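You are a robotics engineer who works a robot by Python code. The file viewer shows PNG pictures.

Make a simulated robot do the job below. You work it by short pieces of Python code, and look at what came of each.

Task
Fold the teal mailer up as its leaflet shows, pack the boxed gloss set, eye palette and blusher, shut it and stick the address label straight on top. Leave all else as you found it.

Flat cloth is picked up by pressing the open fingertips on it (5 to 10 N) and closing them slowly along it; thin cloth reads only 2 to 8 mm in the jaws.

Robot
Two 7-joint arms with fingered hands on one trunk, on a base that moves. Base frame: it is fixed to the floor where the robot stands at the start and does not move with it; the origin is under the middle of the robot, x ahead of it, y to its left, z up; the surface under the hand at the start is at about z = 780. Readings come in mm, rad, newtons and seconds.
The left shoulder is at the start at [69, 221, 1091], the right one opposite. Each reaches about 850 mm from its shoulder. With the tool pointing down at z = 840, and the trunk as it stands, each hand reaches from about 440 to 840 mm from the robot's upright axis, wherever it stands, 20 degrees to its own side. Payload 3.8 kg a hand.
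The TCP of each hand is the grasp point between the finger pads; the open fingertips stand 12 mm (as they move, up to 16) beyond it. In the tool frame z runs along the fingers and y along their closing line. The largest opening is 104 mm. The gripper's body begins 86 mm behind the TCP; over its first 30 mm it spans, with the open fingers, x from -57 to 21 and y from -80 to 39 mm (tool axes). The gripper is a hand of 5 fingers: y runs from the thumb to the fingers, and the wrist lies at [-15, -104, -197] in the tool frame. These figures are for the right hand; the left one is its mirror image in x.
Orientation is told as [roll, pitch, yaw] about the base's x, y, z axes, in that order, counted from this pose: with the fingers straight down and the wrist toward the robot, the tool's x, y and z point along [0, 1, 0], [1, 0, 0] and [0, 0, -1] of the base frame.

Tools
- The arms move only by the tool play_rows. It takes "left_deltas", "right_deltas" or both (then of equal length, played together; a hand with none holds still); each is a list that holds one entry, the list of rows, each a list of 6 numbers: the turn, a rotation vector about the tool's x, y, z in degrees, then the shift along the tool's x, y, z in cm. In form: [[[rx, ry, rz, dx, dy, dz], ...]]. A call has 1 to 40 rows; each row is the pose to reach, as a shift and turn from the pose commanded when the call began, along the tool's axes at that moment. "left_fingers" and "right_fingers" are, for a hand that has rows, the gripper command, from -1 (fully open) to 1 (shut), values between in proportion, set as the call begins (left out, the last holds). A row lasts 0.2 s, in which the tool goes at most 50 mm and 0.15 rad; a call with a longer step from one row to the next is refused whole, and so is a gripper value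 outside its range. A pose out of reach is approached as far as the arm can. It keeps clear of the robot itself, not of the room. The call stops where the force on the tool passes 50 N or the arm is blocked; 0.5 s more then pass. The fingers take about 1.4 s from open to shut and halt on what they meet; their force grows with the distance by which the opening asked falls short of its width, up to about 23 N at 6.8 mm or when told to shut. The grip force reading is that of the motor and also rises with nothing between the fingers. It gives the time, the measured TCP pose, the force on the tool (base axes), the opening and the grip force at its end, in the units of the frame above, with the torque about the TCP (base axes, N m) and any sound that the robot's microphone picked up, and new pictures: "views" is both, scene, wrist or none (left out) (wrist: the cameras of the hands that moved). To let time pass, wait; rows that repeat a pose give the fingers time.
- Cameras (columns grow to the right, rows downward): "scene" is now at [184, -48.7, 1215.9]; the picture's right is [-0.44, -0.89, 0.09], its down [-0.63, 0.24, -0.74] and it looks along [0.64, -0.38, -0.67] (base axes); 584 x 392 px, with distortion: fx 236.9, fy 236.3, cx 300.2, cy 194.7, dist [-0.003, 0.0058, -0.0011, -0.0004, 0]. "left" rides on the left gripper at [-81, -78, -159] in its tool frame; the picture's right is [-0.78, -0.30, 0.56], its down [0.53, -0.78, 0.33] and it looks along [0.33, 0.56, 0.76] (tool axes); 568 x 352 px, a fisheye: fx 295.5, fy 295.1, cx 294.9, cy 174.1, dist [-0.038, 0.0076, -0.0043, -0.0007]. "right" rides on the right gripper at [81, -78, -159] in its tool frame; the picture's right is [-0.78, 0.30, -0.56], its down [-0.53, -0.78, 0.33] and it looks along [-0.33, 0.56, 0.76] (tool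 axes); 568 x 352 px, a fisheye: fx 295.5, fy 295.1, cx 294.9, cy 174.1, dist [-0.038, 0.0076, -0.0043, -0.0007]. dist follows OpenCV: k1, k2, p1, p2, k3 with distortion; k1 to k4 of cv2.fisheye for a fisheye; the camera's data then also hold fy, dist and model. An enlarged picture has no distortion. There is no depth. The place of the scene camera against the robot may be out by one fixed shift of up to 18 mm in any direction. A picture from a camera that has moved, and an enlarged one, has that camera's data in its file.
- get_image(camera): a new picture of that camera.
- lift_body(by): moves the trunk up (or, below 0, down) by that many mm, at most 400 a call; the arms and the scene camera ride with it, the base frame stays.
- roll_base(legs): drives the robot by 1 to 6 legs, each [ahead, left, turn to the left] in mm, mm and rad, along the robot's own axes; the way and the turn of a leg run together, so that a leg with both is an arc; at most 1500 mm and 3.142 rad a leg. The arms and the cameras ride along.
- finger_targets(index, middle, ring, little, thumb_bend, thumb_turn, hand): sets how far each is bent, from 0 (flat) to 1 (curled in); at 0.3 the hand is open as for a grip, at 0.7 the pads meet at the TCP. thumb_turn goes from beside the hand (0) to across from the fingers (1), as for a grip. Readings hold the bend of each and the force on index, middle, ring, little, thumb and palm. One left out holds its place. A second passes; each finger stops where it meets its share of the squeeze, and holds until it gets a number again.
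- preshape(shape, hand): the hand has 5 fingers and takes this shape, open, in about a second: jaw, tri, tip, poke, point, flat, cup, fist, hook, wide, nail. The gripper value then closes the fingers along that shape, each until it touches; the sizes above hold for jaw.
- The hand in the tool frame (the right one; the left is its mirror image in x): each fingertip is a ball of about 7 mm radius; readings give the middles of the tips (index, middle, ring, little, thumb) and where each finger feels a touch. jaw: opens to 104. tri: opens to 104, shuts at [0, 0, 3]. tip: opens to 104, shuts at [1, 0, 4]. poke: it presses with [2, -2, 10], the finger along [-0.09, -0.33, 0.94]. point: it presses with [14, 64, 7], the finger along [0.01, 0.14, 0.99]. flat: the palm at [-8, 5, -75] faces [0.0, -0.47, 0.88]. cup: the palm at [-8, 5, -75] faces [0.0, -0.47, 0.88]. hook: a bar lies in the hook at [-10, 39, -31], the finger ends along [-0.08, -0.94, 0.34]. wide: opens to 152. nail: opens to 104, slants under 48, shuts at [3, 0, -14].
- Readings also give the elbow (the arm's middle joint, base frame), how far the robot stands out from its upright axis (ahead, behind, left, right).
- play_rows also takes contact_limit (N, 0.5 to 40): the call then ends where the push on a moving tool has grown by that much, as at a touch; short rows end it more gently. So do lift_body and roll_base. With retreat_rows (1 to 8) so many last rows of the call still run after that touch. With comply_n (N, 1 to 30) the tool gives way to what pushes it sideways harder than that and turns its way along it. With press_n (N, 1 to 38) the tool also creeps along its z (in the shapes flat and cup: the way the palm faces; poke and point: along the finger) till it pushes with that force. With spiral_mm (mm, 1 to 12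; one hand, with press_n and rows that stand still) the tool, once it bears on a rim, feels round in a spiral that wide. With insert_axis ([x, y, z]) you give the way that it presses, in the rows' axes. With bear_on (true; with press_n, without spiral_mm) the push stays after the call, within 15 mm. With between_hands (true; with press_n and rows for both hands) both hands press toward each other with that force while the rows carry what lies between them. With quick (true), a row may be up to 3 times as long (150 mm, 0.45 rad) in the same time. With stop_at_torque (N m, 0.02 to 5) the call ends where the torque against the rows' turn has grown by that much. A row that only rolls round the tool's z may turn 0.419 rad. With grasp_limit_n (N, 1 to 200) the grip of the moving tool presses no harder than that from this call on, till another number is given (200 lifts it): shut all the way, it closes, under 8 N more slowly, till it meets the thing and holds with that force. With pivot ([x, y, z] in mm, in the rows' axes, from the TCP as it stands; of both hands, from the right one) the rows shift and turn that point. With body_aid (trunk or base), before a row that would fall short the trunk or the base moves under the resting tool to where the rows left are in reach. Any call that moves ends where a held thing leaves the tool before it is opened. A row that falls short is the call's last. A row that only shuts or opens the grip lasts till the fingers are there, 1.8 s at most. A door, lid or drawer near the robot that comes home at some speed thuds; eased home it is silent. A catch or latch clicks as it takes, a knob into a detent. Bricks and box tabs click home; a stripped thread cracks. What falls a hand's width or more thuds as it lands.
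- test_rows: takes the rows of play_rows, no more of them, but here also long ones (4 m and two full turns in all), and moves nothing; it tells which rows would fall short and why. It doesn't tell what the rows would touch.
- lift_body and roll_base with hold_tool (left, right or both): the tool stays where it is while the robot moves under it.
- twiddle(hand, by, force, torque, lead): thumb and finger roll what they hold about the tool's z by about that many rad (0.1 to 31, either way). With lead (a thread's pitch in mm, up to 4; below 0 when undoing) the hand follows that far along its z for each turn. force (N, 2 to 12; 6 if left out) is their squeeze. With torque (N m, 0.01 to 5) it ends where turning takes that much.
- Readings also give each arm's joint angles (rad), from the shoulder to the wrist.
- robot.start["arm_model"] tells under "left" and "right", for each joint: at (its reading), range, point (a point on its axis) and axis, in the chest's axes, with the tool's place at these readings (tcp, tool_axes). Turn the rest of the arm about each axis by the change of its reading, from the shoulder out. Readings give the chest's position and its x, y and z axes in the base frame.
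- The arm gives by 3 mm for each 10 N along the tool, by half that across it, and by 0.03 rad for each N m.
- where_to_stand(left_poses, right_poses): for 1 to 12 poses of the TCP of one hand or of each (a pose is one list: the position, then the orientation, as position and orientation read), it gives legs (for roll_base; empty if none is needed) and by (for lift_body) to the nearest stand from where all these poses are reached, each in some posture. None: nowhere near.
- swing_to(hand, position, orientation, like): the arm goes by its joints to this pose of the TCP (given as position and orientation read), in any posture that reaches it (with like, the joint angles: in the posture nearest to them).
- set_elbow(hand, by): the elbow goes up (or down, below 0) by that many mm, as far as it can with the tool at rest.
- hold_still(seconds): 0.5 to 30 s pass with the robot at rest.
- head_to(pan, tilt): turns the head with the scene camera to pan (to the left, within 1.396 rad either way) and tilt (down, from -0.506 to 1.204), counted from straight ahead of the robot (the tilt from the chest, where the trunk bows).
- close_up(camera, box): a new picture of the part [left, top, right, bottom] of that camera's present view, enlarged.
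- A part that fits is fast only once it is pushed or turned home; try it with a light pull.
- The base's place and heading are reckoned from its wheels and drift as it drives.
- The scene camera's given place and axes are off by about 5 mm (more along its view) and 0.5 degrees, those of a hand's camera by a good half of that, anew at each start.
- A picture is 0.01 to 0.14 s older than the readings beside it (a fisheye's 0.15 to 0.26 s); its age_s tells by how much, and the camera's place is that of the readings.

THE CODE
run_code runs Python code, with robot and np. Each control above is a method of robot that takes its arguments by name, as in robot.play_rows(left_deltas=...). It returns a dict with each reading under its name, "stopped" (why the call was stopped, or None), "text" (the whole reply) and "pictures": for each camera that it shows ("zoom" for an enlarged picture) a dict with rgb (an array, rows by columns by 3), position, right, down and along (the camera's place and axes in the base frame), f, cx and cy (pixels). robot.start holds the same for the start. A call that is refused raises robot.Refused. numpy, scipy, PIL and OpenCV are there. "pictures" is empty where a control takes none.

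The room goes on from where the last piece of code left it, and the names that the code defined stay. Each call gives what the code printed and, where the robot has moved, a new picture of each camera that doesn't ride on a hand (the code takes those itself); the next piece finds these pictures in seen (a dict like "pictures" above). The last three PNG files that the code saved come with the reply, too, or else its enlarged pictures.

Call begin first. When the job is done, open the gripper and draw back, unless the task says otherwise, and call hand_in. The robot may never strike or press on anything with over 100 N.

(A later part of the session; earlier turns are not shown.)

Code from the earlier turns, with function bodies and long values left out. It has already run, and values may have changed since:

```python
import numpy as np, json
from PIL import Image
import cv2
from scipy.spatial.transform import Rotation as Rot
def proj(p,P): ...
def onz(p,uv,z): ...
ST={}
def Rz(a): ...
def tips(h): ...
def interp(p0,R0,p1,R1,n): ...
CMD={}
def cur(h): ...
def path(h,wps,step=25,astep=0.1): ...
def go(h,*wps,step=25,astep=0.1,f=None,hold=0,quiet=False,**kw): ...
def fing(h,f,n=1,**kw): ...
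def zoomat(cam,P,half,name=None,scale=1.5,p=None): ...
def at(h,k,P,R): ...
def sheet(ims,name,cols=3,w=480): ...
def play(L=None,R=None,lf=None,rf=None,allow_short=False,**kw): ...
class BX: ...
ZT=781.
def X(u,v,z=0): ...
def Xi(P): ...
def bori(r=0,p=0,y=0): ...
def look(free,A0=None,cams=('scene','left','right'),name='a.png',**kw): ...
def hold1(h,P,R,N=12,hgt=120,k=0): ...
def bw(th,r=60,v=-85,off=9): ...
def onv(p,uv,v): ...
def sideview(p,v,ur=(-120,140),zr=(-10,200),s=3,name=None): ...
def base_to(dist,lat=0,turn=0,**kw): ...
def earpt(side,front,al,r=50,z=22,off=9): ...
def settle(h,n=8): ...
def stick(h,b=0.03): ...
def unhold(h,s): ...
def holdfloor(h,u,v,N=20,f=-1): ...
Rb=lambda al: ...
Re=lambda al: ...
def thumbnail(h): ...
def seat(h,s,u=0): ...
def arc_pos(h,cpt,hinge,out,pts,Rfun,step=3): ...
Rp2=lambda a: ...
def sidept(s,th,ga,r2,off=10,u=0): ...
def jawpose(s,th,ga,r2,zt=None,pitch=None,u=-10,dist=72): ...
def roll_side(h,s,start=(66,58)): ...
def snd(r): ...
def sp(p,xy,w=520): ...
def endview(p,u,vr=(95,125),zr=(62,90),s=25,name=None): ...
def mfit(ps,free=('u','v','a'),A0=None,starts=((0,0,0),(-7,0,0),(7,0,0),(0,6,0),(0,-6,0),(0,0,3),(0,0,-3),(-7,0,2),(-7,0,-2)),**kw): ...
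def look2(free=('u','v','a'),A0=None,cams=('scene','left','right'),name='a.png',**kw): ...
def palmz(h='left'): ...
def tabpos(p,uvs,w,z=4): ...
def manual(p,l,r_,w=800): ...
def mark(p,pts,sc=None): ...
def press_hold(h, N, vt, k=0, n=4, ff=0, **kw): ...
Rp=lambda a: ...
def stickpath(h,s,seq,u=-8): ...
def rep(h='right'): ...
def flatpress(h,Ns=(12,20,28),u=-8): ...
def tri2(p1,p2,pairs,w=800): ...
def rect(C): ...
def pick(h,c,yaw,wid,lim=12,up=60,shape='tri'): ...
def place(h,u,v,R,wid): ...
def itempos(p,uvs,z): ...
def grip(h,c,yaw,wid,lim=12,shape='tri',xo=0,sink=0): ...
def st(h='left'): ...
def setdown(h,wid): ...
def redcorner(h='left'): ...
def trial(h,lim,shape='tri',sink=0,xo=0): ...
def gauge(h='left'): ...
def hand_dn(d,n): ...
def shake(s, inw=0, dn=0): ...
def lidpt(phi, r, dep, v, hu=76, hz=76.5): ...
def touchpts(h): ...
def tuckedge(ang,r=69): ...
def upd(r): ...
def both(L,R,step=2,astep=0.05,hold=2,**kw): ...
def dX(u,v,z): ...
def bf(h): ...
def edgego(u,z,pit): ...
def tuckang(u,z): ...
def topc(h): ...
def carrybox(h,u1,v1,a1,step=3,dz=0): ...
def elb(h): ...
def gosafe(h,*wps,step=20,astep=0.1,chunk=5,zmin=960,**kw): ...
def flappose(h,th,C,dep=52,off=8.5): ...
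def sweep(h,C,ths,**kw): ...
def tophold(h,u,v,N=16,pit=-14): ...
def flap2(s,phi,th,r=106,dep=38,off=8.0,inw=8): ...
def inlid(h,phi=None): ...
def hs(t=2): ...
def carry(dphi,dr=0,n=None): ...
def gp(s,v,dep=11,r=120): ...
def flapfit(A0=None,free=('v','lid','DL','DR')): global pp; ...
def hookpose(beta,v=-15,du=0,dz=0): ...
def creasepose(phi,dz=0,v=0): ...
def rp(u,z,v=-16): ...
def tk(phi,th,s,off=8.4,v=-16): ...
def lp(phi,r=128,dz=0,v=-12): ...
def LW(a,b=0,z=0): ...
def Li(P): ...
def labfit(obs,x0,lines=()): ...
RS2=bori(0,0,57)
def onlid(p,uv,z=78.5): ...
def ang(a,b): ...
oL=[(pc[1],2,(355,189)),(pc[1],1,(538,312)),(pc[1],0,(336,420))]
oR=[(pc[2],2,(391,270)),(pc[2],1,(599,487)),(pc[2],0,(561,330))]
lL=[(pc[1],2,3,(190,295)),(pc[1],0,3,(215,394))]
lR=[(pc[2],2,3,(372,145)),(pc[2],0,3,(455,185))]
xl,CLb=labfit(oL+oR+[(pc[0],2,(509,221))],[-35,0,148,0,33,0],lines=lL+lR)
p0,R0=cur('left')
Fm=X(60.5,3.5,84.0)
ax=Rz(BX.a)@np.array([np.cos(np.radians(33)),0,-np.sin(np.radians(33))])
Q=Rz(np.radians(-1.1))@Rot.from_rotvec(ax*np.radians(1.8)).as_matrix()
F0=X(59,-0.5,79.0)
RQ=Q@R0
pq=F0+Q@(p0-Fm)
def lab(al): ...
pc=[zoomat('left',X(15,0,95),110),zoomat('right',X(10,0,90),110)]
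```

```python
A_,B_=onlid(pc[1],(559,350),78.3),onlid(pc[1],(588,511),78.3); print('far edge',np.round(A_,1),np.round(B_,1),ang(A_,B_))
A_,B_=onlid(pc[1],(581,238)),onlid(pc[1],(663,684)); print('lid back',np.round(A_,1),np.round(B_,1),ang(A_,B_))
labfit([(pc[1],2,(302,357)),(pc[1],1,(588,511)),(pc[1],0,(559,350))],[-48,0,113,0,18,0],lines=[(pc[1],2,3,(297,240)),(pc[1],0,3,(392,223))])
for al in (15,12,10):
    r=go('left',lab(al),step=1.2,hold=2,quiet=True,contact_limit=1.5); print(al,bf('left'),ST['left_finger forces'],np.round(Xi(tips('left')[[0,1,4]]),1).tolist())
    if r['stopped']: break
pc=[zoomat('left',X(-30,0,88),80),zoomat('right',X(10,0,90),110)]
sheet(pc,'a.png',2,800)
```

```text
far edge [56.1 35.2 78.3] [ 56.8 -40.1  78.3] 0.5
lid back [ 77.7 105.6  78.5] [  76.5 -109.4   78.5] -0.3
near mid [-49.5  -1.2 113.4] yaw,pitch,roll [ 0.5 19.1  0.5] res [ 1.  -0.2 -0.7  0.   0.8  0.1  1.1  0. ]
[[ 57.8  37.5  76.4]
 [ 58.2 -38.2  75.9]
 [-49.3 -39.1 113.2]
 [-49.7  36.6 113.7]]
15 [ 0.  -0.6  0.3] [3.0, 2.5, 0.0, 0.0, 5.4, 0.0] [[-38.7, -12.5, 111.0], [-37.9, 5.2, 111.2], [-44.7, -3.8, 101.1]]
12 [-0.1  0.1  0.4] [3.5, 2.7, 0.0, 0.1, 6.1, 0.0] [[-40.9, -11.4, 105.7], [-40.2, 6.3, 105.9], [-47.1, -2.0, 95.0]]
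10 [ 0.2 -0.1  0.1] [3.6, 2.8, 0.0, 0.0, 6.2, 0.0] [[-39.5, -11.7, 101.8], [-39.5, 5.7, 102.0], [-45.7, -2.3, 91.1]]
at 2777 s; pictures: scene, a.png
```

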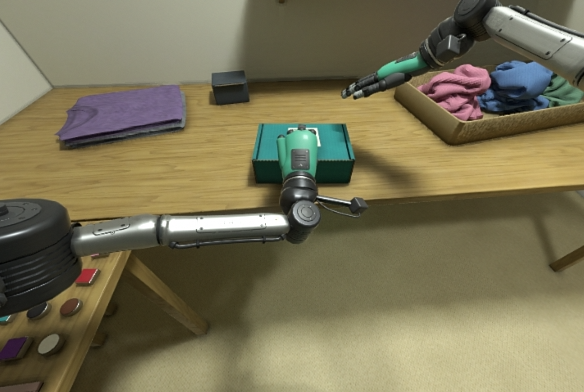

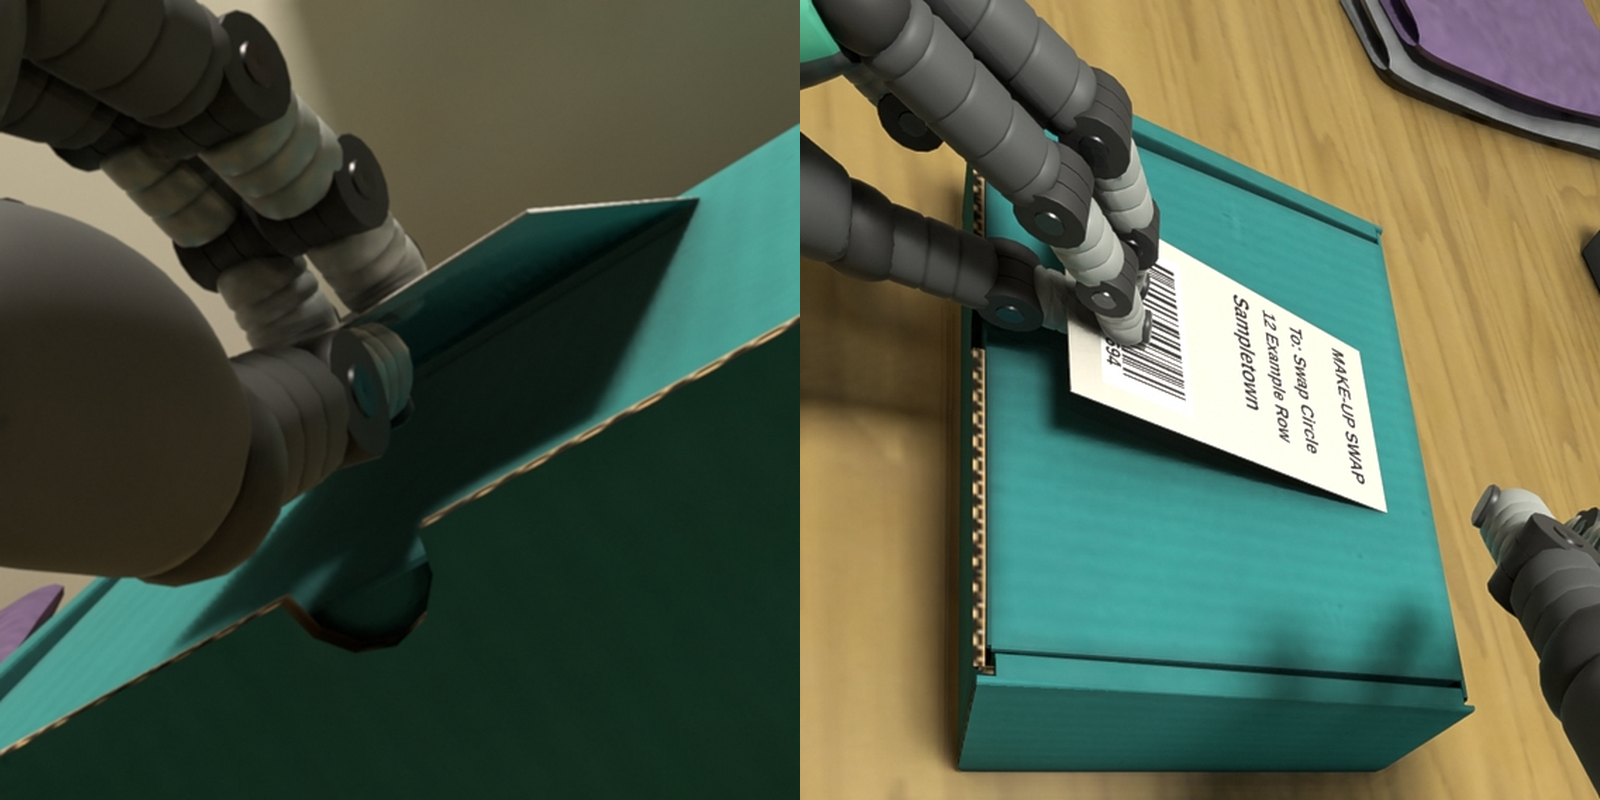

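```python
r=go('left',lab(8.5),step=1,hold=2,quiet=True,contact_limit=1.2); print(bf('left'),np.round(Xi(tips('left')[4]),1))
ya,pt,ro=np.radians([55,28,12])
d_=np.array([np.cos(ya)*np.cos(pt),np.sin(ya)*np.cos(pt),-np.sin(pt)]); n_=np.array([-np.cos(ya)*np.sin(pt),-np.sin(ya)*np.sin(pt),-np.cos(pt)]); x_=np.array([-np.sin(ya),np.cos(ya),0])
RF=hand_dn(d_,n_*np.cos(ro)+x_*np.sin(ro))
go('right',at('right',1,X(52,-30,120),RF),at('right',1,X(47,-3,100),RF),step=12,hold=1,quiet=True); print(np.round(Xi(tips('right')),1))
for z in (92,89,87.5,86,84.5,83):
    go('right',at('right',1,X(47,-3,z),RF),step=1,hold=3,quiet=True); print(z,bf('right'),ST['right_finger forces'],touchpts('right')[:3])
    if max(ST['right_finger forces'][:3])>0.9: break
pc=[zoomat('scene',X(10,0,80),50),zoomat('right',X(10,0,90),130)]
sheet(pc,'a.png',2,800)
```

```text
[-0.6  0.4  0.6] [-46.5  -4.1  89.2]
[[ 25.9   1.8 114.2]
 [ 47.5  -3.3 104.1]
 [ 60.1 -24.7 105.1]
 [ 64.8 -56.6 114.5]
 [-18.2 -12.4 141.2]]
92 [-0.1  0.1 -0.3] [0.0, 0.0, 0.1, 0.1, 0.0, 0.0] [None, [47.9, -3.4, 92.4], None]
89 [-0.   0.1  0.2] [0.0, 0.0, 0.0, 0.0, 0.1, 0.0] [None, [47.6, -3.5, 89.3], None]
87.5 [ 0. -0. -0.] [0.0, 0.1, 0.0, 0.0, 0.0, 0.1] [None, [48.5, -3.1, 87.8], None]
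86 [ 0.1 -0.4  0.2] [0.0, 0.1, 0.0, 0.0, 0.0, 0.1] [None, [48.2, -2.9, 86.0], None]
84.5 [ 0.1 -0.2 -0.4] [0.0, 0.0, 0.1, 0.0, 0.0, 0.0] [None, [48.3, -4.7, 84.3], None]
83 [ 0.4 -0.2 -0.1] [0.0, 0.0, 0.0, 0.1, 0.0, 0.0] [None, [47.6, -3.8, 83.7], None]
at 2789 s; pictures: scene, a.png
```

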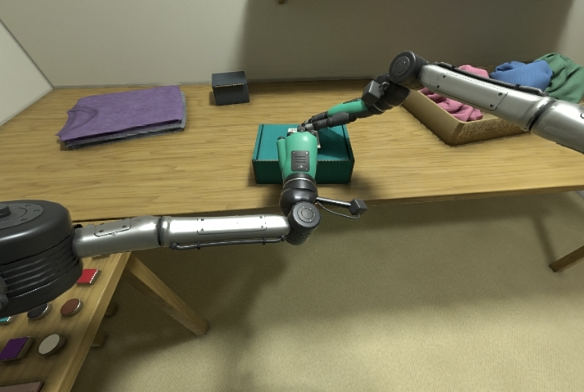

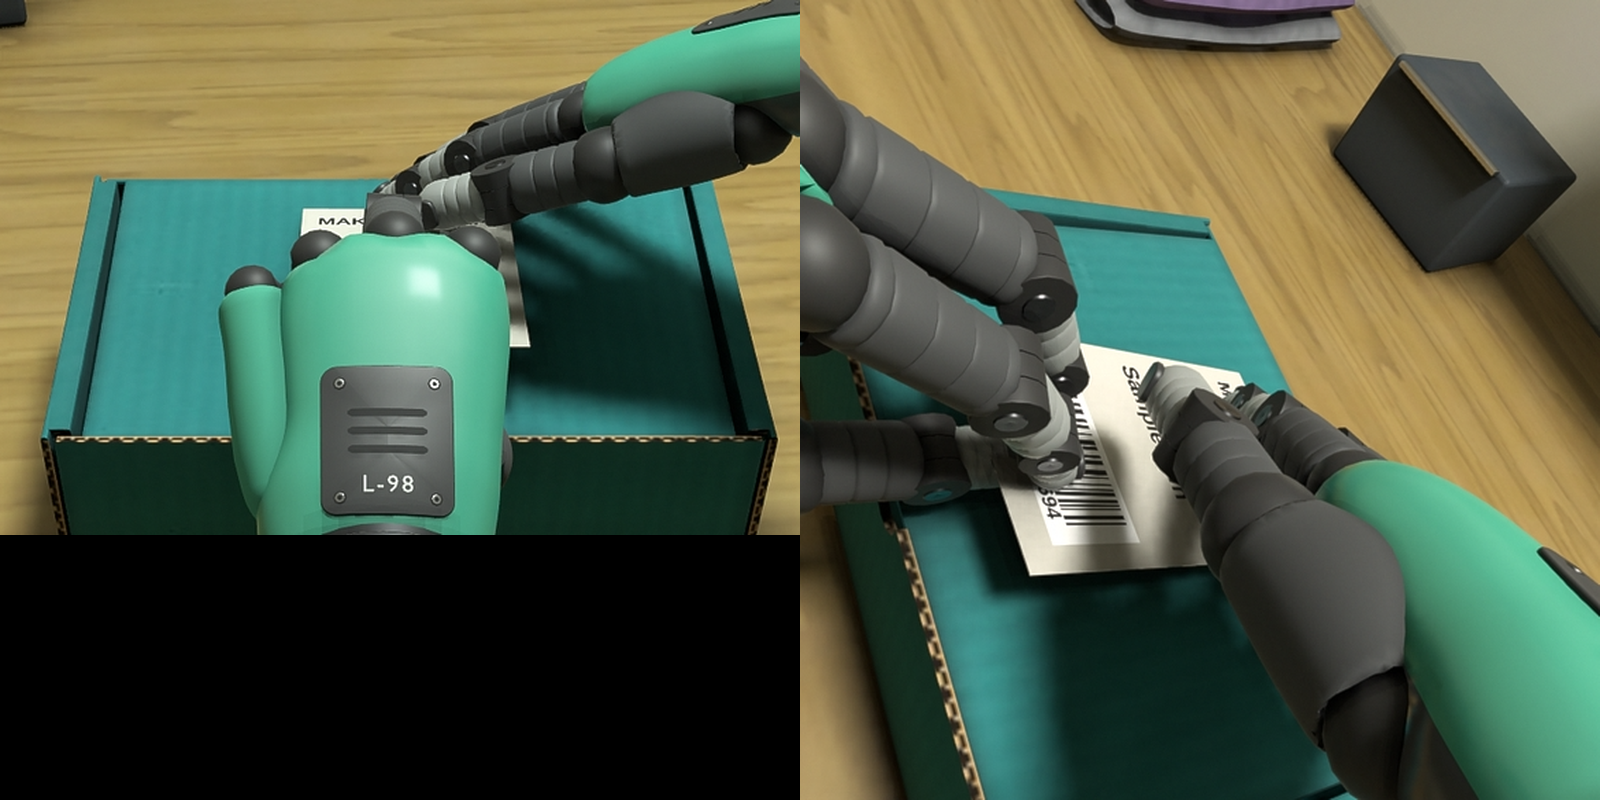

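```python
for k in range(8):
    p0,R0=cur('right'); go('right',p0+[0,0,-1.0],step=1,hold=3,quiet=True); print(bf('right'),ST['right_finger forces'],np.round(Xi(tips('right')[:3]),1)[:,2])
    if ST['right_finger forces'][1]>1.1 or ST['right_finger forces'][2]>1.1: break
r=fing('left',1-6/52,5); settle('left',3); print(ST['left_opening'],ST['left_finger forces'],np.round(Xi(tips('left')[[0,1,4]]),1).tolist(),ST['right_finger forces'],bf('left'))
pc=[zoomat('left',X(-30,0,88),80),zoomat('right',X(10,0,90),130)]
sheet(pc,'a.png',2,800)
```

```text
[ 0.4 -0.5 -0.1] [0.1, 0.1, 0.0, 0.0, 0.0, 0.1] [96.4 86.3 87.3]
[ 0.4 -0.3 -0. ] [0.1, 0.0, 0.1, 0.0, 0.1, 0.0] [95.  85.  85.9]
[-0.  -0.4  0.4] [0.0, 0.3, 0.1, 0.1, 0.0, 0.1] [94.  85.6 84.9]
[0.1 0.1 0. ] [0.1, 0.4, 0.0, 0.1, 0.0, 0.0] [93.8 84.8 84.7]
[0.  0.2 1.2] [0.1, 0.9, 0.0, 0.0, 0.1, 0.1] [92.8 83.8 83.7]
[-0.2 -0.2  1.2] [0.0, 1.5, 0.0, 0.0, 0.1, 0.1] [93.7 84.7 84.6]
3.5 [0.0, 0.0, 0.0, 0.0, 0.1, 0.0] [[-37.0, -12.3, 102.8], [-38.0, 4.5, 102.7], [-47.5, -3.3, 85.1]] [0.0, 2.4, 0.0, 0.0, 0.1, 0.0] [-0.2  0.5 -0.1]
at 2797 s; pictures: scene, a.png
```

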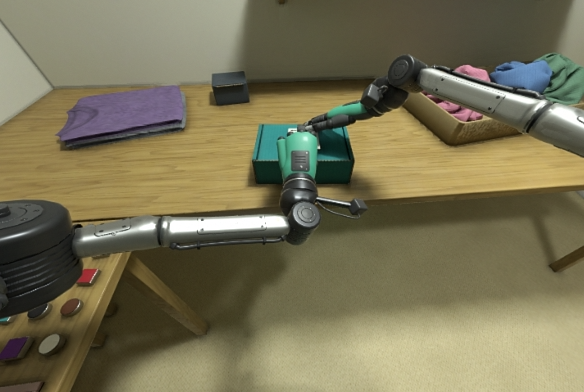

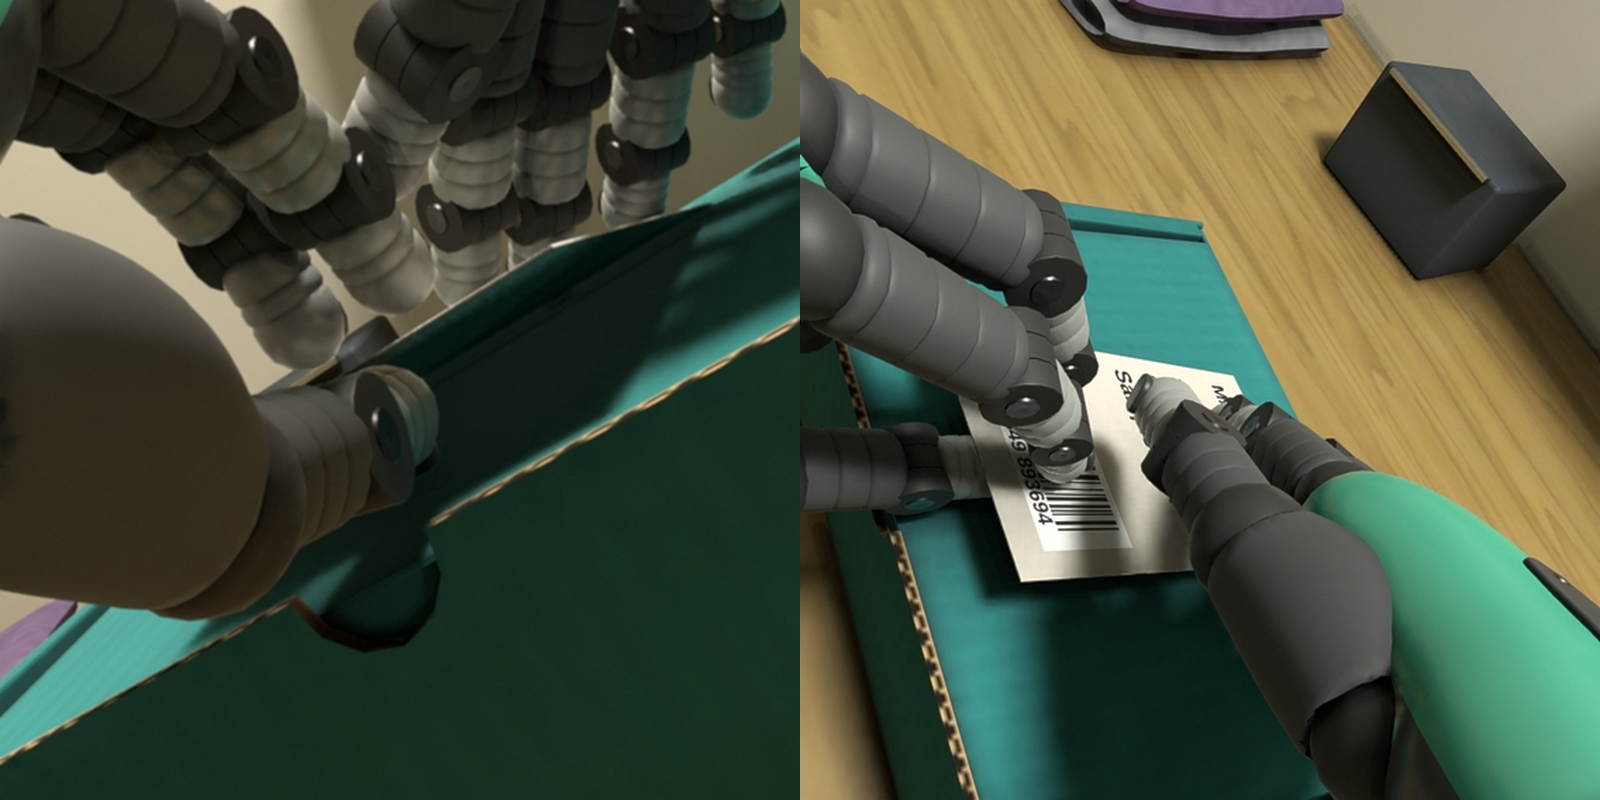

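```python
CMD.pop('left',None); p0,R0=cur('left')
for k in range(4):
    r=go('left',p0+dX(-28,0,1.5),step=1.3,hold=2,quiet=True)
    if not r['stopped']: break
print(bf('left'),ST['left_finger forces'],ST['right_finger forces'],np.round(Xi(tips('left')[4]),1))
go('left',p0+dX(-45,0,12),step=4,hold=1,quiet=True)
pc=[zoomat('left',X(-10,0,80),100),zoomat('right',X(0,0,80),130)]
sheet(pc,'a.png',2,800)
```

```text
[-0.1  0.2 -0.1] [0.0, 0.0, 0.0, 0.1, 0.1, 0.1] [0.0, 2.7, 0.0, 0.1, 0.0, 0.1] [-78.8  -5.1  87.4]
at 2804 s; pictures: scene, a.png
```

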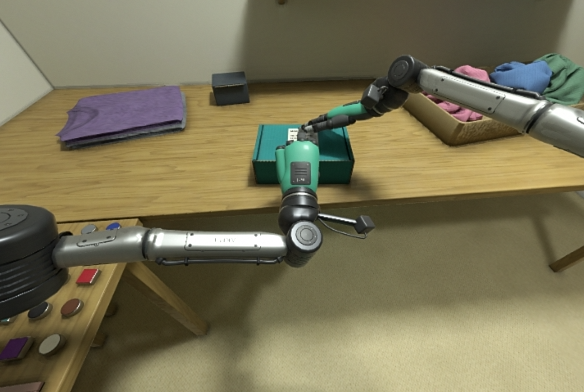

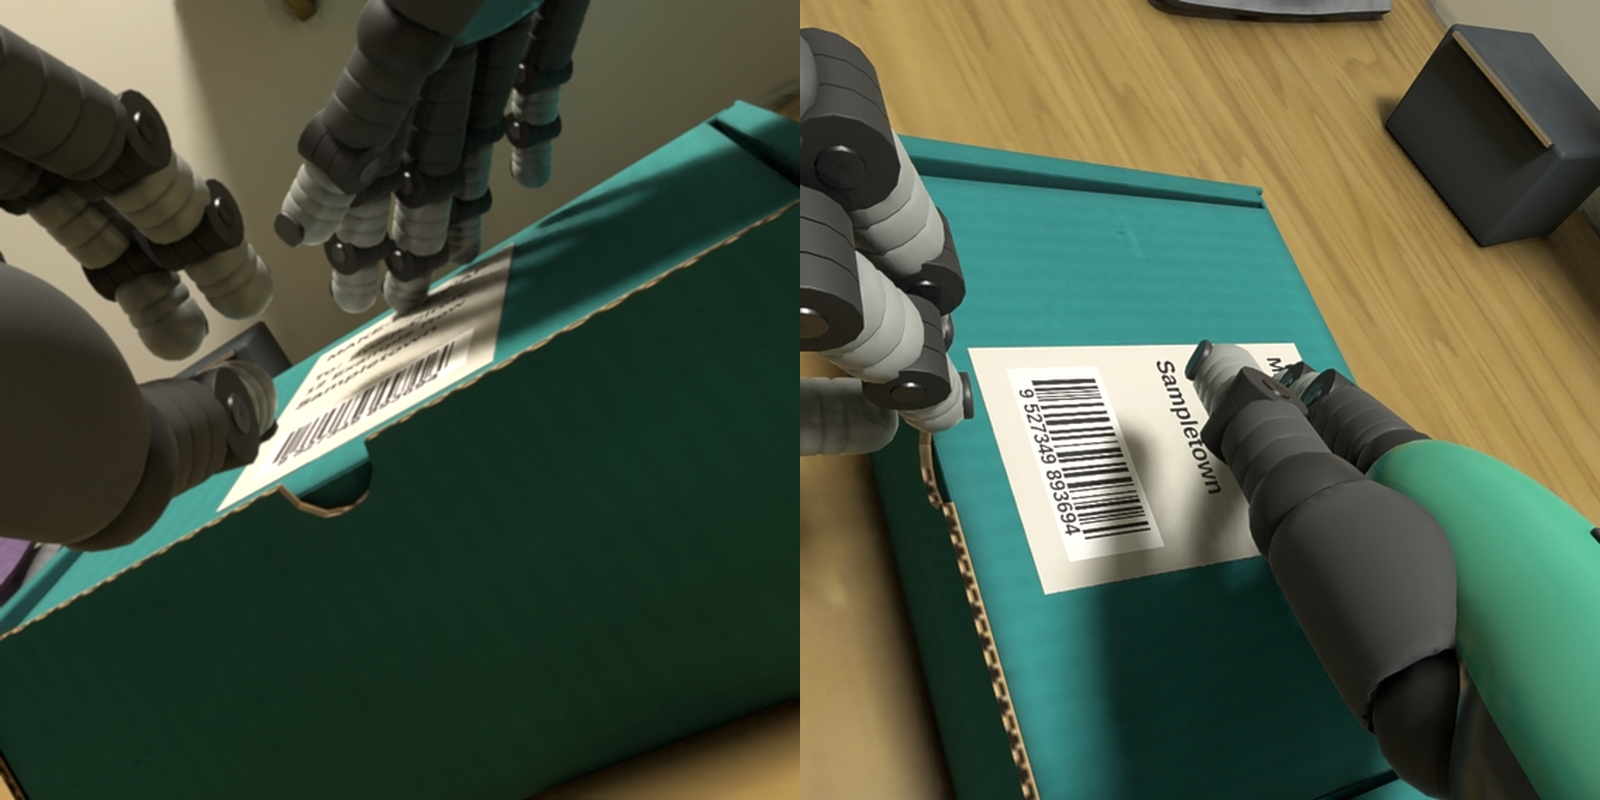

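```python
p0,R0=cur('left')
gosafe('left',(p0+dX(-10,60,70),R0),(X(-90,260,190),bori(0,-30,-50)),step=15,zmin=950)
p0,R0=cur('right'); go('right',p0+[0,0,15],step=3,quiet=True); go('right',at('right',1,X(70,-125,150),RS2),step=15,quiet=True,hold=2)
ps_=zoomat('scene',X(0,0,70),62); pr_=zoomat('right',X(0,0,78),120)
def ortho2(p,z=78,sc=4):
    vv,uu=np.meshgrid(np.arange(125,-125,-1/sc),np.arange(90,-90,-1/sc))
    P=np.array([BX.u,BX.v,ZT])+np.stack([uu.ravel(),vv.ravel(),np.full(uu.size,z)],1)@Rz(BX.a).T
    uv=proj(p,P).astype(np.float32); im=cv2.remap(np.asarray(p['rgb']).astype(np.uint8),uv[:,0].reshape(uu.shape),uv[:,1].reshape(uu.shape),cv2.INTER_CUBIC); return im
o1,o2=ortho2(ps_,77.3),ortho2(pr_,77.3)
def labrect(im):
    m=((im[...,0]>150)&(im[...,2]>130)&(im[...,1]>150)).astype(np.uint8); m[:, :280]=0; m[:,720:]=0; m[640:]=0; m[:70]=0
    m=cv2.morphologyEx(m,cv2.MORPH_CLOSE,np.ones((15,15),np.uint8)); c=max(cv2.findContours(m,cv2.RETR_EXTERNAL,cv2.CHAIN_APPROX_NONE)[0],key=cv2.contourArea)
    (cx,cy),(w,h),a=cv2.minAreaRect(c); print('centre u %.1f v %.1f size %.1f x %.1f angle %.1f'%(90-cy/4,125-cx/4,w/4,h/4,-((a+45)%90-45)))
labrect(o1); labrect(o2)
sheet([Image.fromarray(o1),Image.fromarray(o2)],'a.png',2,800)
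```

```text
left elbow [-542.  653. 1146.] [2.421, 1.19, -2.347, 1.593, -0.237, 0.602, 1.847]
centre u -2.6 v -1.7 size 75.8 x 118.2 angle -0.2
centre u -0.5 v -3.6 size 116.7 x 75.9 angle 1.2
at 2816 s; pictures: scene, a.png
```

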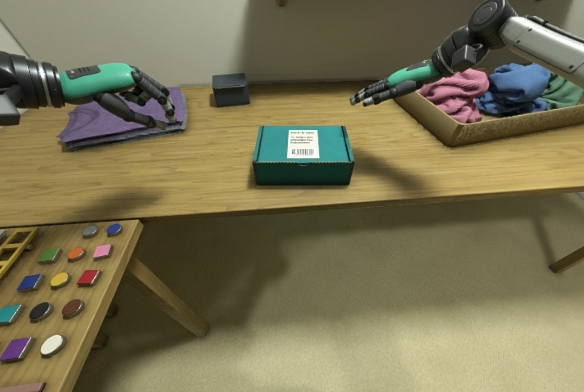

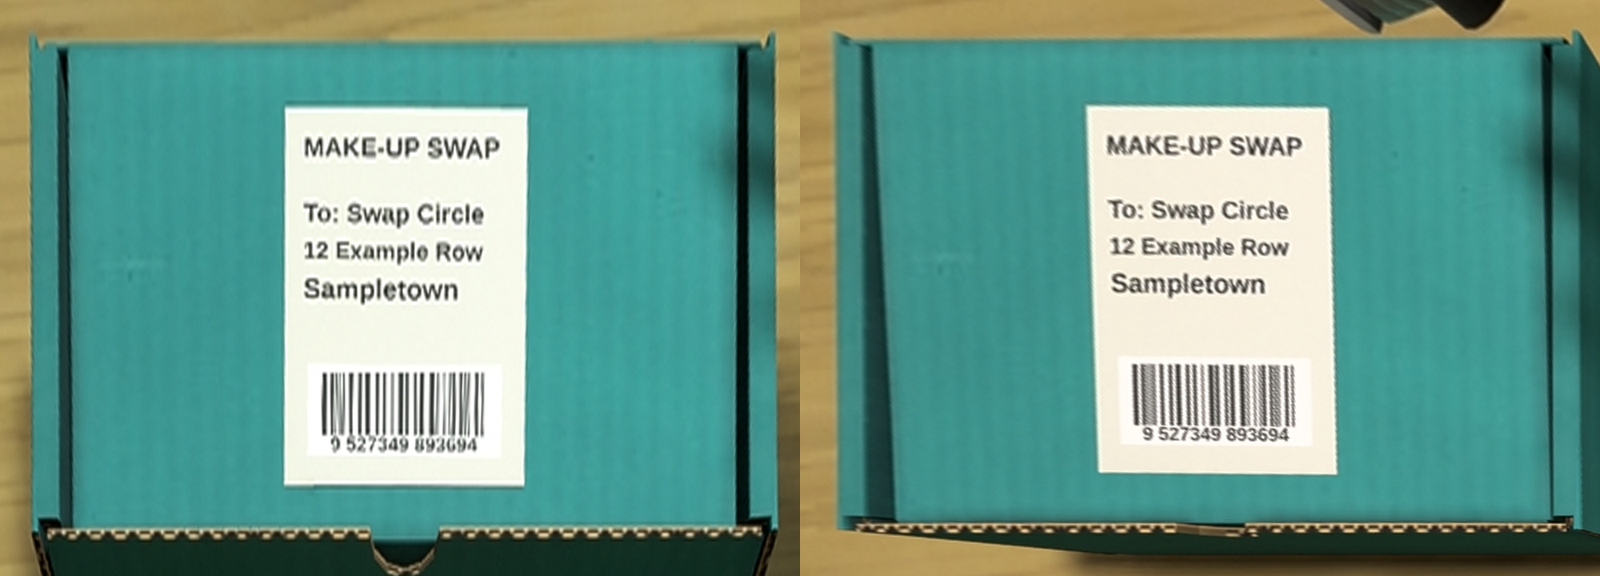

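```python
TM=np.array([-10.6,106.,-20.1])
def mp(u,v,z): return (X(u,v,z)-RF@TM,RF)
go('right',mp(20,-40,115),mp(0,-2,95),step=15,quiet=True)
for u,v in ((0,-2),(44,-2),(44,25),(0,25),(-46,25),(-46,-2),(-46,-29),(0,-29),(44,-29),(0,-2)):
    go('right',mp(u,v,92),step=12,quiet=True)
    r=go('right',mp(u,v,76),step=2,contact_limit=2.5,quiet=True) if False else play(R=path('right',[mp(u,v,72)],1.5),contact_limit=2.5)
    c=cur('right'); r=play(R=[c]*7,press_n=6.5,insert_axis=list(map(float,c[1].T@np.array([0,0,-1.]))))
    print((u,v),bf('right'),ST['right_finger forces'][:4],np.round(Xi(tips('right')[1]),1))
    CMD.pop('right',None); go('right',mp(u,v,92),step=4,quiet=True)
go('right',at('right',1,X(70,-125,150),RS2),step=15,quiet=True,hold=2)
ps2=zoomat('scene',X(0,0,70),62); o3=ortho2(ps2,77.3); labrect(o3)
sheet([Image.fromarray(o3),zoomat('left',X(0,0,70),110)],'a.png',2,800)
```

```text
(0, -2) [-0.4 -0.7  4.4] [0.1, 3.5, 2.2, 0.0] [ 2.2 -0.2 82.6]
(44, -2) [-0.2 -0.8  4.6] [0.0, 3.0, 4.0, 0.0] [43.3 -1.7 83.5]
(44, 25) [0.2 0.1 4.5] [0.1, 3.3, 3.4, 0.1] [46.5 25.3 81.7]
(0, 25) [-0.1 -0.4  4.7] [0.0, 3.9, 2.5, 0.0] [-2.3 24.  80.4]
(-46, 25) [-0.6 -0.6  4.4] [0.0, 3.3, 2.2, 0.0] [-44.1  26.5  77.9]
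(-46, -2) [-0.9 -0.9  3.8] [0.1, 3.7, 1.9, 0.1] [-45.3  -1.6  79.8]
(-46, -29) [-0.6 -1.   4.3] [0.0, 3.9, 2.0, 0.0] [-45.7 -28.1  77.6]
(0, -29) [-0.7 -0.8  4.3] [0.0, 4.3, 1.6, 0.1] [  1.1 -26.4  79.3]
(44, -29) [-0.5 -0.4  4.3] [0.1, 4.9, 0.1, 0.0] [ 43.8 -30.7  82.2]
(0, -2) [-0.8 -1.2  4. ] [0.0, 4.3, 1.3, 0.1] [ 0.4 -0.6 79.8]
centre u -2.7 v -1.5 size 75.8 x 118.4 angle -0.4
at 2885 s; pictures: scene, a.png
```

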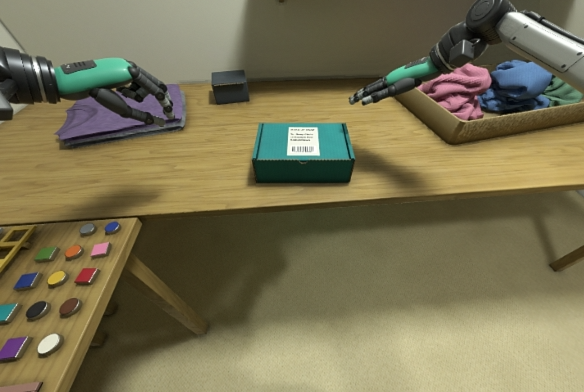

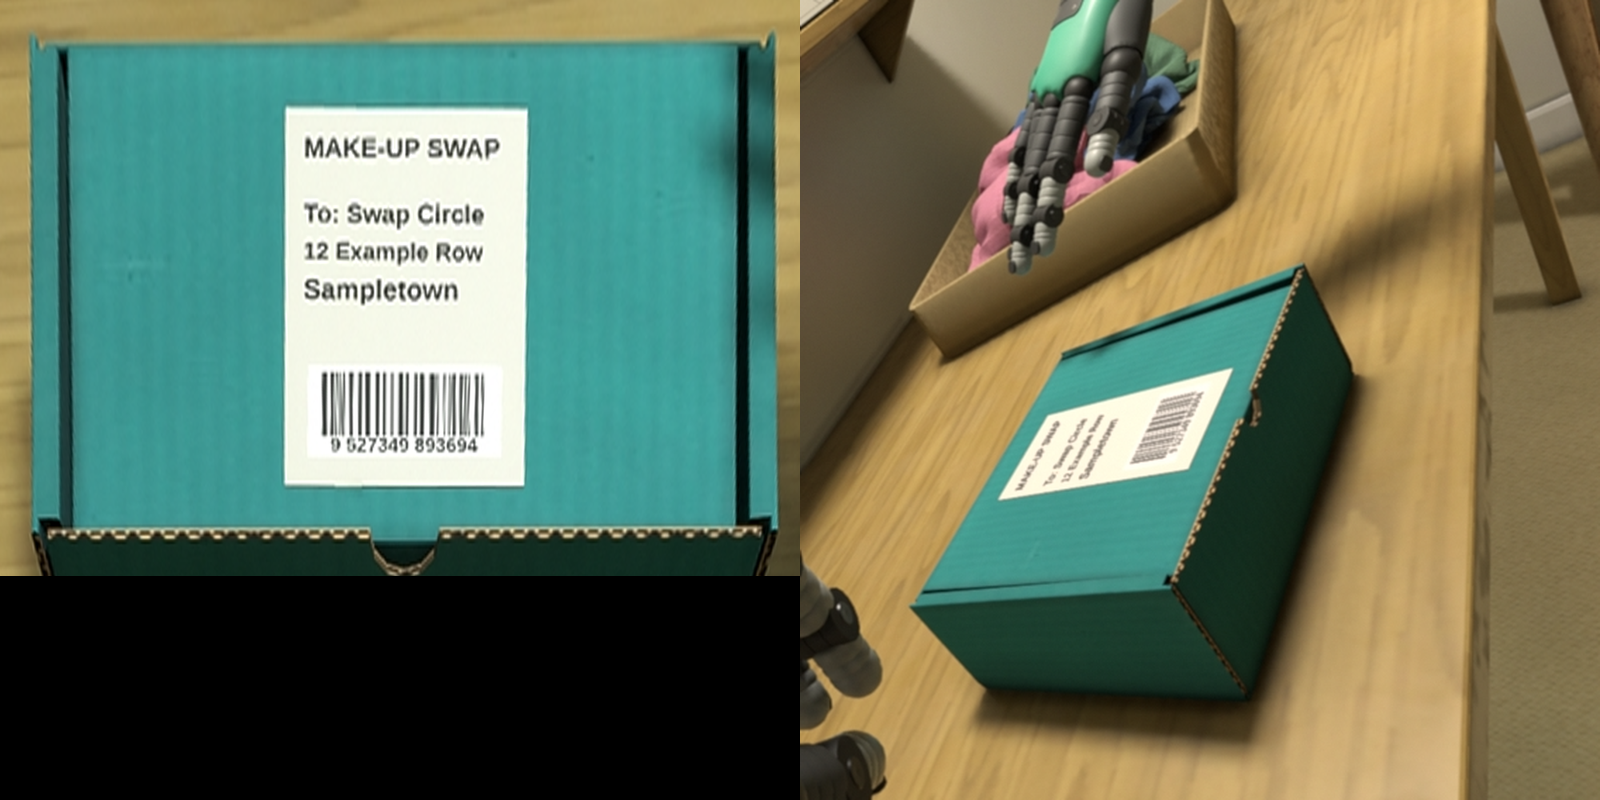

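```python
go('right',mp(20,-40,115),mp(0,8,95),step=15,quiet=True)
def ax_(): return list(map(float,cur('right')[1].T@np.array([0,0,-1.])))
for u,v in ((0,8),(36,8),(-40,8)):
    go('right',mp(u,v,92),step=12,quiet=True)
    r=play(R=path('right',[mp(u,v,72)],1.5),contact_limit=2.5)
    c=cur('right'); r=play(R=[c]*14,press_n=12,insert_axis=ax_())
    print((u,v),bf('right'),ST['right_finger forces'][:4],np.round(Xi(tips('right')[1]),1))
    CMD.pop('right',None); go('right',mp(u,v,92),step=3,quiet=True)
# rub test
go('right',mp(-30,16,92),step=8,quiet=True); r=play(R=path('right',[mp(-30,16,72)],1.5),contact_limit=1.5)
c=cur('right'); r=play(R=[c]*5,press_n=2.5,insert_axis=ax_())
c=cur('right'); r=play(R=interp(c[0],c[1],c[0]+dX(0,-16,0),c[1],14),press_n=2.5,insert_axis=ax_()); print(bf('right'),ST['right_finger forces'][:4],np.round(Xi(tips('right')[1]),1))
CMD.pop('right',None); p0,R0=cur('right'); go('right',p0+[0,0,18],step=3,quiet=True)
go('right',at('right',1,X(70,-125,150),RS2),step=15,quiet=True,hold=2)
ps2=zoomat('scene',X(0,0,70),62); o4=ortho2(ps2,77.3); labrect(o4)
sheet([Image.fromarray(o3),Image.fromarray(o4)],'a.png',2,800)
```

```text
(0, 8) [-1.6 -1.5  9.6] [0.0, 8.3, 3.9, 0.1] [ 2.3  8.5 80.5]
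(36, 8) [-1.4 -1.7  9.7] [0.0, 7.3, 6.1, 0.0] [38.5  7.7 79.8]
(-40, 8) [-0.9 -1.5  9. ] [0.1, 4.6, 8.2, 0.0] [-37.9  11.1  77.7]
[-0.   1.7  3.1] [0.0, 2.4, 0.8, 0.0] [-33.2   1.2  80. ]
centre u -2.4 v -1.4 size 75.8 x 118.4 angle -0.4
at 2922 s; pictures: scene, a.png
```

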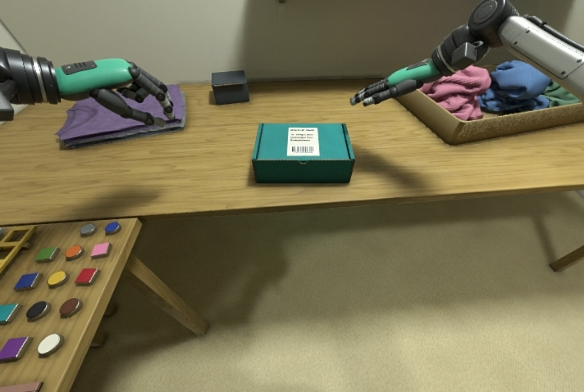

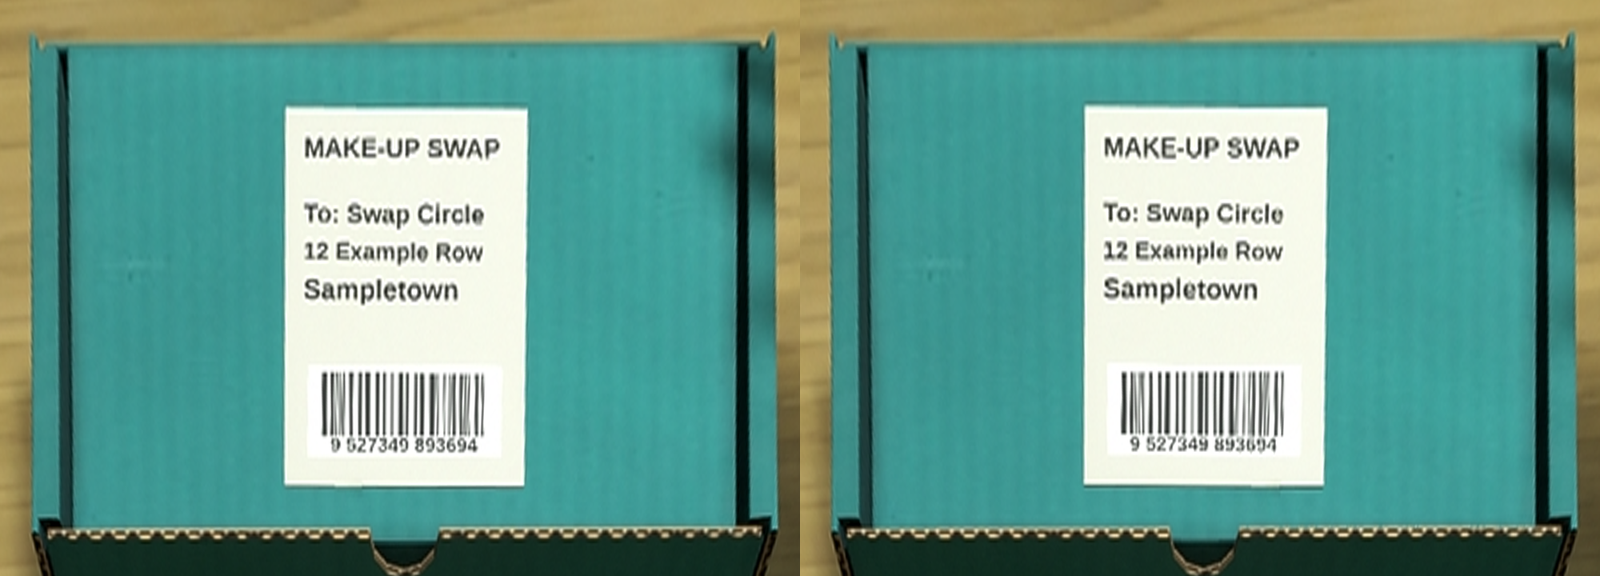

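```python
import inspect
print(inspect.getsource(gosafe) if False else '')
try:
    r=gosafe('right',(X(-170,-260,240),bori(0,-14,45)),zmin=900)
    print('right done')
except Exception as e:
    print('ERR right',repr(e))
try:
    r=gosafe('left',(X(-150,290,240),bori(0,-25,-45)),zmin=950)
    print('left done')
except Exception as e:
    print('ERR left',repr(e))
r=robot.hold_still(seconds=1)
print(r['text'])
```

```text
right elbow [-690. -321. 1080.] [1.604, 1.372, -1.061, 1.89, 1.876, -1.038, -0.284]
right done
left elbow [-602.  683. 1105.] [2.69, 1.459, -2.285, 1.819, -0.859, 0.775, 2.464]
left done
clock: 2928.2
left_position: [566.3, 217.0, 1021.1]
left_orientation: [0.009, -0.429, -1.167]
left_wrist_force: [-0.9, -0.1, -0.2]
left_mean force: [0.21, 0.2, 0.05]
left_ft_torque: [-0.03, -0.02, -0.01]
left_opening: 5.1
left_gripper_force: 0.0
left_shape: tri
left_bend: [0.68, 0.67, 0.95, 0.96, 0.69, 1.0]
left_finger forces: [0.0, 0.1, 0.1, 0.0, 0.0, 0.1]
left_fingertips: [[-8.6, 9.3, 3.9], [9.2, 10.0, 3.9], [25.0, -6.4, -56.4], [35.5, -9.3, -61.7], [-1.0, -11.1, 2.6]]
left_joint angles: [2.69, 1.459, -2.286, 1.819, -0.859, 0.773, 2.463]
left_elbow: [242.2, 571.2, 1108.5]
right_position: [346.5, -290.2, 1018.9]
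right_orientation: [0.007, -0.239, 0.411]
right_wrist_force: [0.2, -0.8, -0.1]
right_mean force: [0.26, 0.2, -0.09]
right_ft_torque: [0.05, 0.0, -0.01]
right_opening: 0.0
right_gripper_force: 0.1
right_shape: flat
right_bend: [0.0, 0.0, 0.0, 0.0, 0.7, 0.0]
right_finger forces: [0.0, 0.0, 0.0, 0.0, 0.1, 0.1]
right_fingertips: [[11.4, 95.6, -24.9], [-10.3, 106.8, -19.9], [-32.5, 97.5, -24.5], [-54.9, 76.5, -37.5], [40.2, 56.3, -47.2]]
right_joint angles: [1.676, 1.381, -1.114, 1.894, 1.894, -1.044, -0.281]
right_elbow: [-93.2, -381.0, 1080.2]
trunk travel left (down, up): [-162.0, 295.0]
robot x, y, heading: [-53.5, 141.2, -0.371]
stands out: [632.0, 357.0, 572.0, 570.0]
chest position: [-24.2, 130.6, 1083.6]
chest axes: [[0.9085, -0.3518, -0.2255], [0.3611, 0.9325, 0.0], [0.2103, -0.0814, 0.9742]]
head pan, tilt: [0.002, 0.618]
at 2928 s; pictures: scene
```

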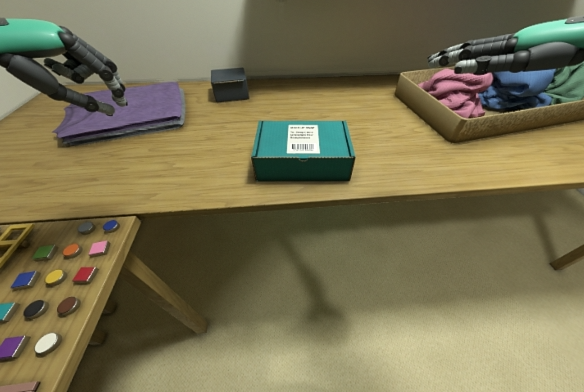

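```python
for h in ('right','left'):
    r=robot.preshape(shape='jaw',hand=h)
    print(h,r['stopped'],r[h+'_opening'],r[h+'_wrist_force'])
try:
    upd(r)
except Exception as e:
    print('upd',repr(e))
for h in ('right','left'):
    try:
        fing(h,-1,6)
    except Exception as e:
        print('fing',h,repr(e))
r=robot.hold_still(seconds=8)
print(r['text'])
zoomat('scene',X(0,0,70),62)
```

```text
right None 100.2 [-0.5, 0.0, -0.5]
left None 97.9 [0.8, -0.6, 1.1]
clock: 2941.2
left_position: [566.3, 217.0, 1021.1]
left_orientation: [0.009, -0.429, -1.167]
left_wrist_force: [0.0, 0.2, 0.1]
left_mean force: [0.12, 0.01, -0.04]
left_ft_torque: [-0.02, -0.02, 0.01]
left_opening: 97.9
left_gripper_force: 0.0
left_shape: jaw
left_bend: [0.31, 0.3, 0.3, 0.3, 0.34, 0.97]
left_finger forces: [0.0, 0.0, 0.1, 0.0, 0.0, 0.0]
left_fingertips: [[-5.8, 58.2, 2.9], [10.4, 58.7, 3.6], [28.4, 60.4, -0.3], [43.2, 57.7, -18.9], [0.1, -59.5, 2.1]]
left_joint angles: [2.69, 1.459, -2.286, 1.819, -0.859, 0.773, 2.463]
left_elbow: [242.2, 571.2, 1108.5]
right_position: [346.5, -290.2, 1018.9]
right_orientation: [0.007, -0.239, 0.411]
right_wrist_force: [-0.1, 0.0, -0.6]
right_mean force: [-0.05, 0.02, 0.02]
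right_ft_torque: [0.02, 0.01, 0.02]
right_opening: 96.3
right_gripper_force: 0.1
right_shape: jaw
right_bend: [0.31, 0.3, 0.3, 0.3, 0.3, 0.97]
right_finger forces: [0.0, 0.0, 0.0, 0.0, 0.0, 0.0]
right_fingertips: [[6.0, 58.9, 2.3], [-10.8, 59.0, 4.1], [-28.4, 59.3, 0.5], [-43.0, 56.4, -18.2], [-0.5, -59.7, 2.1]]
right_joint angles: [1.676, 1.381, -1.114, 1.894, 1.894, -1.044, -0.281]
right_elbow: [-93.2, -381.0, 1080.2]
trunk travel left (down, up): [-162.0, 295.0]
robot x, y, heading: [-53.5, 141.2, -0.371]
stands out: [626.0, 357.0, 572.0, 570.0]
chest position: [-24.2, 130.6, 1083.6]
chest axes: [[0.9085, -0.3518, -0.2255], [0.3611, 0.9325, 0.0], [0.2103, -0.0814, 0.9742]]
head pan, tilt: [0.002, 0.618]
at 2942 s; pictures: scene, 2966_zoom.png
```

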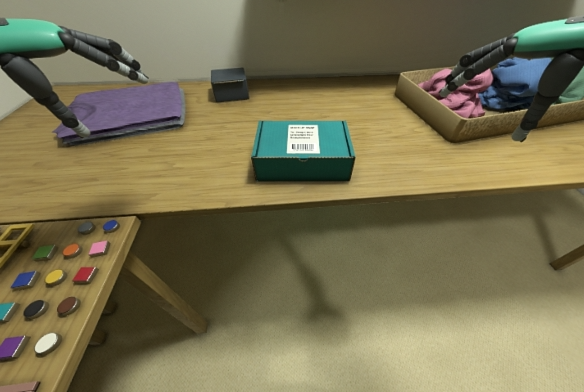

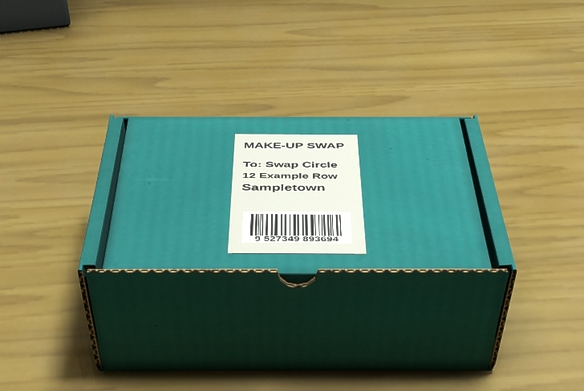

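Request:
hand_in()

```text
Handed in.
```

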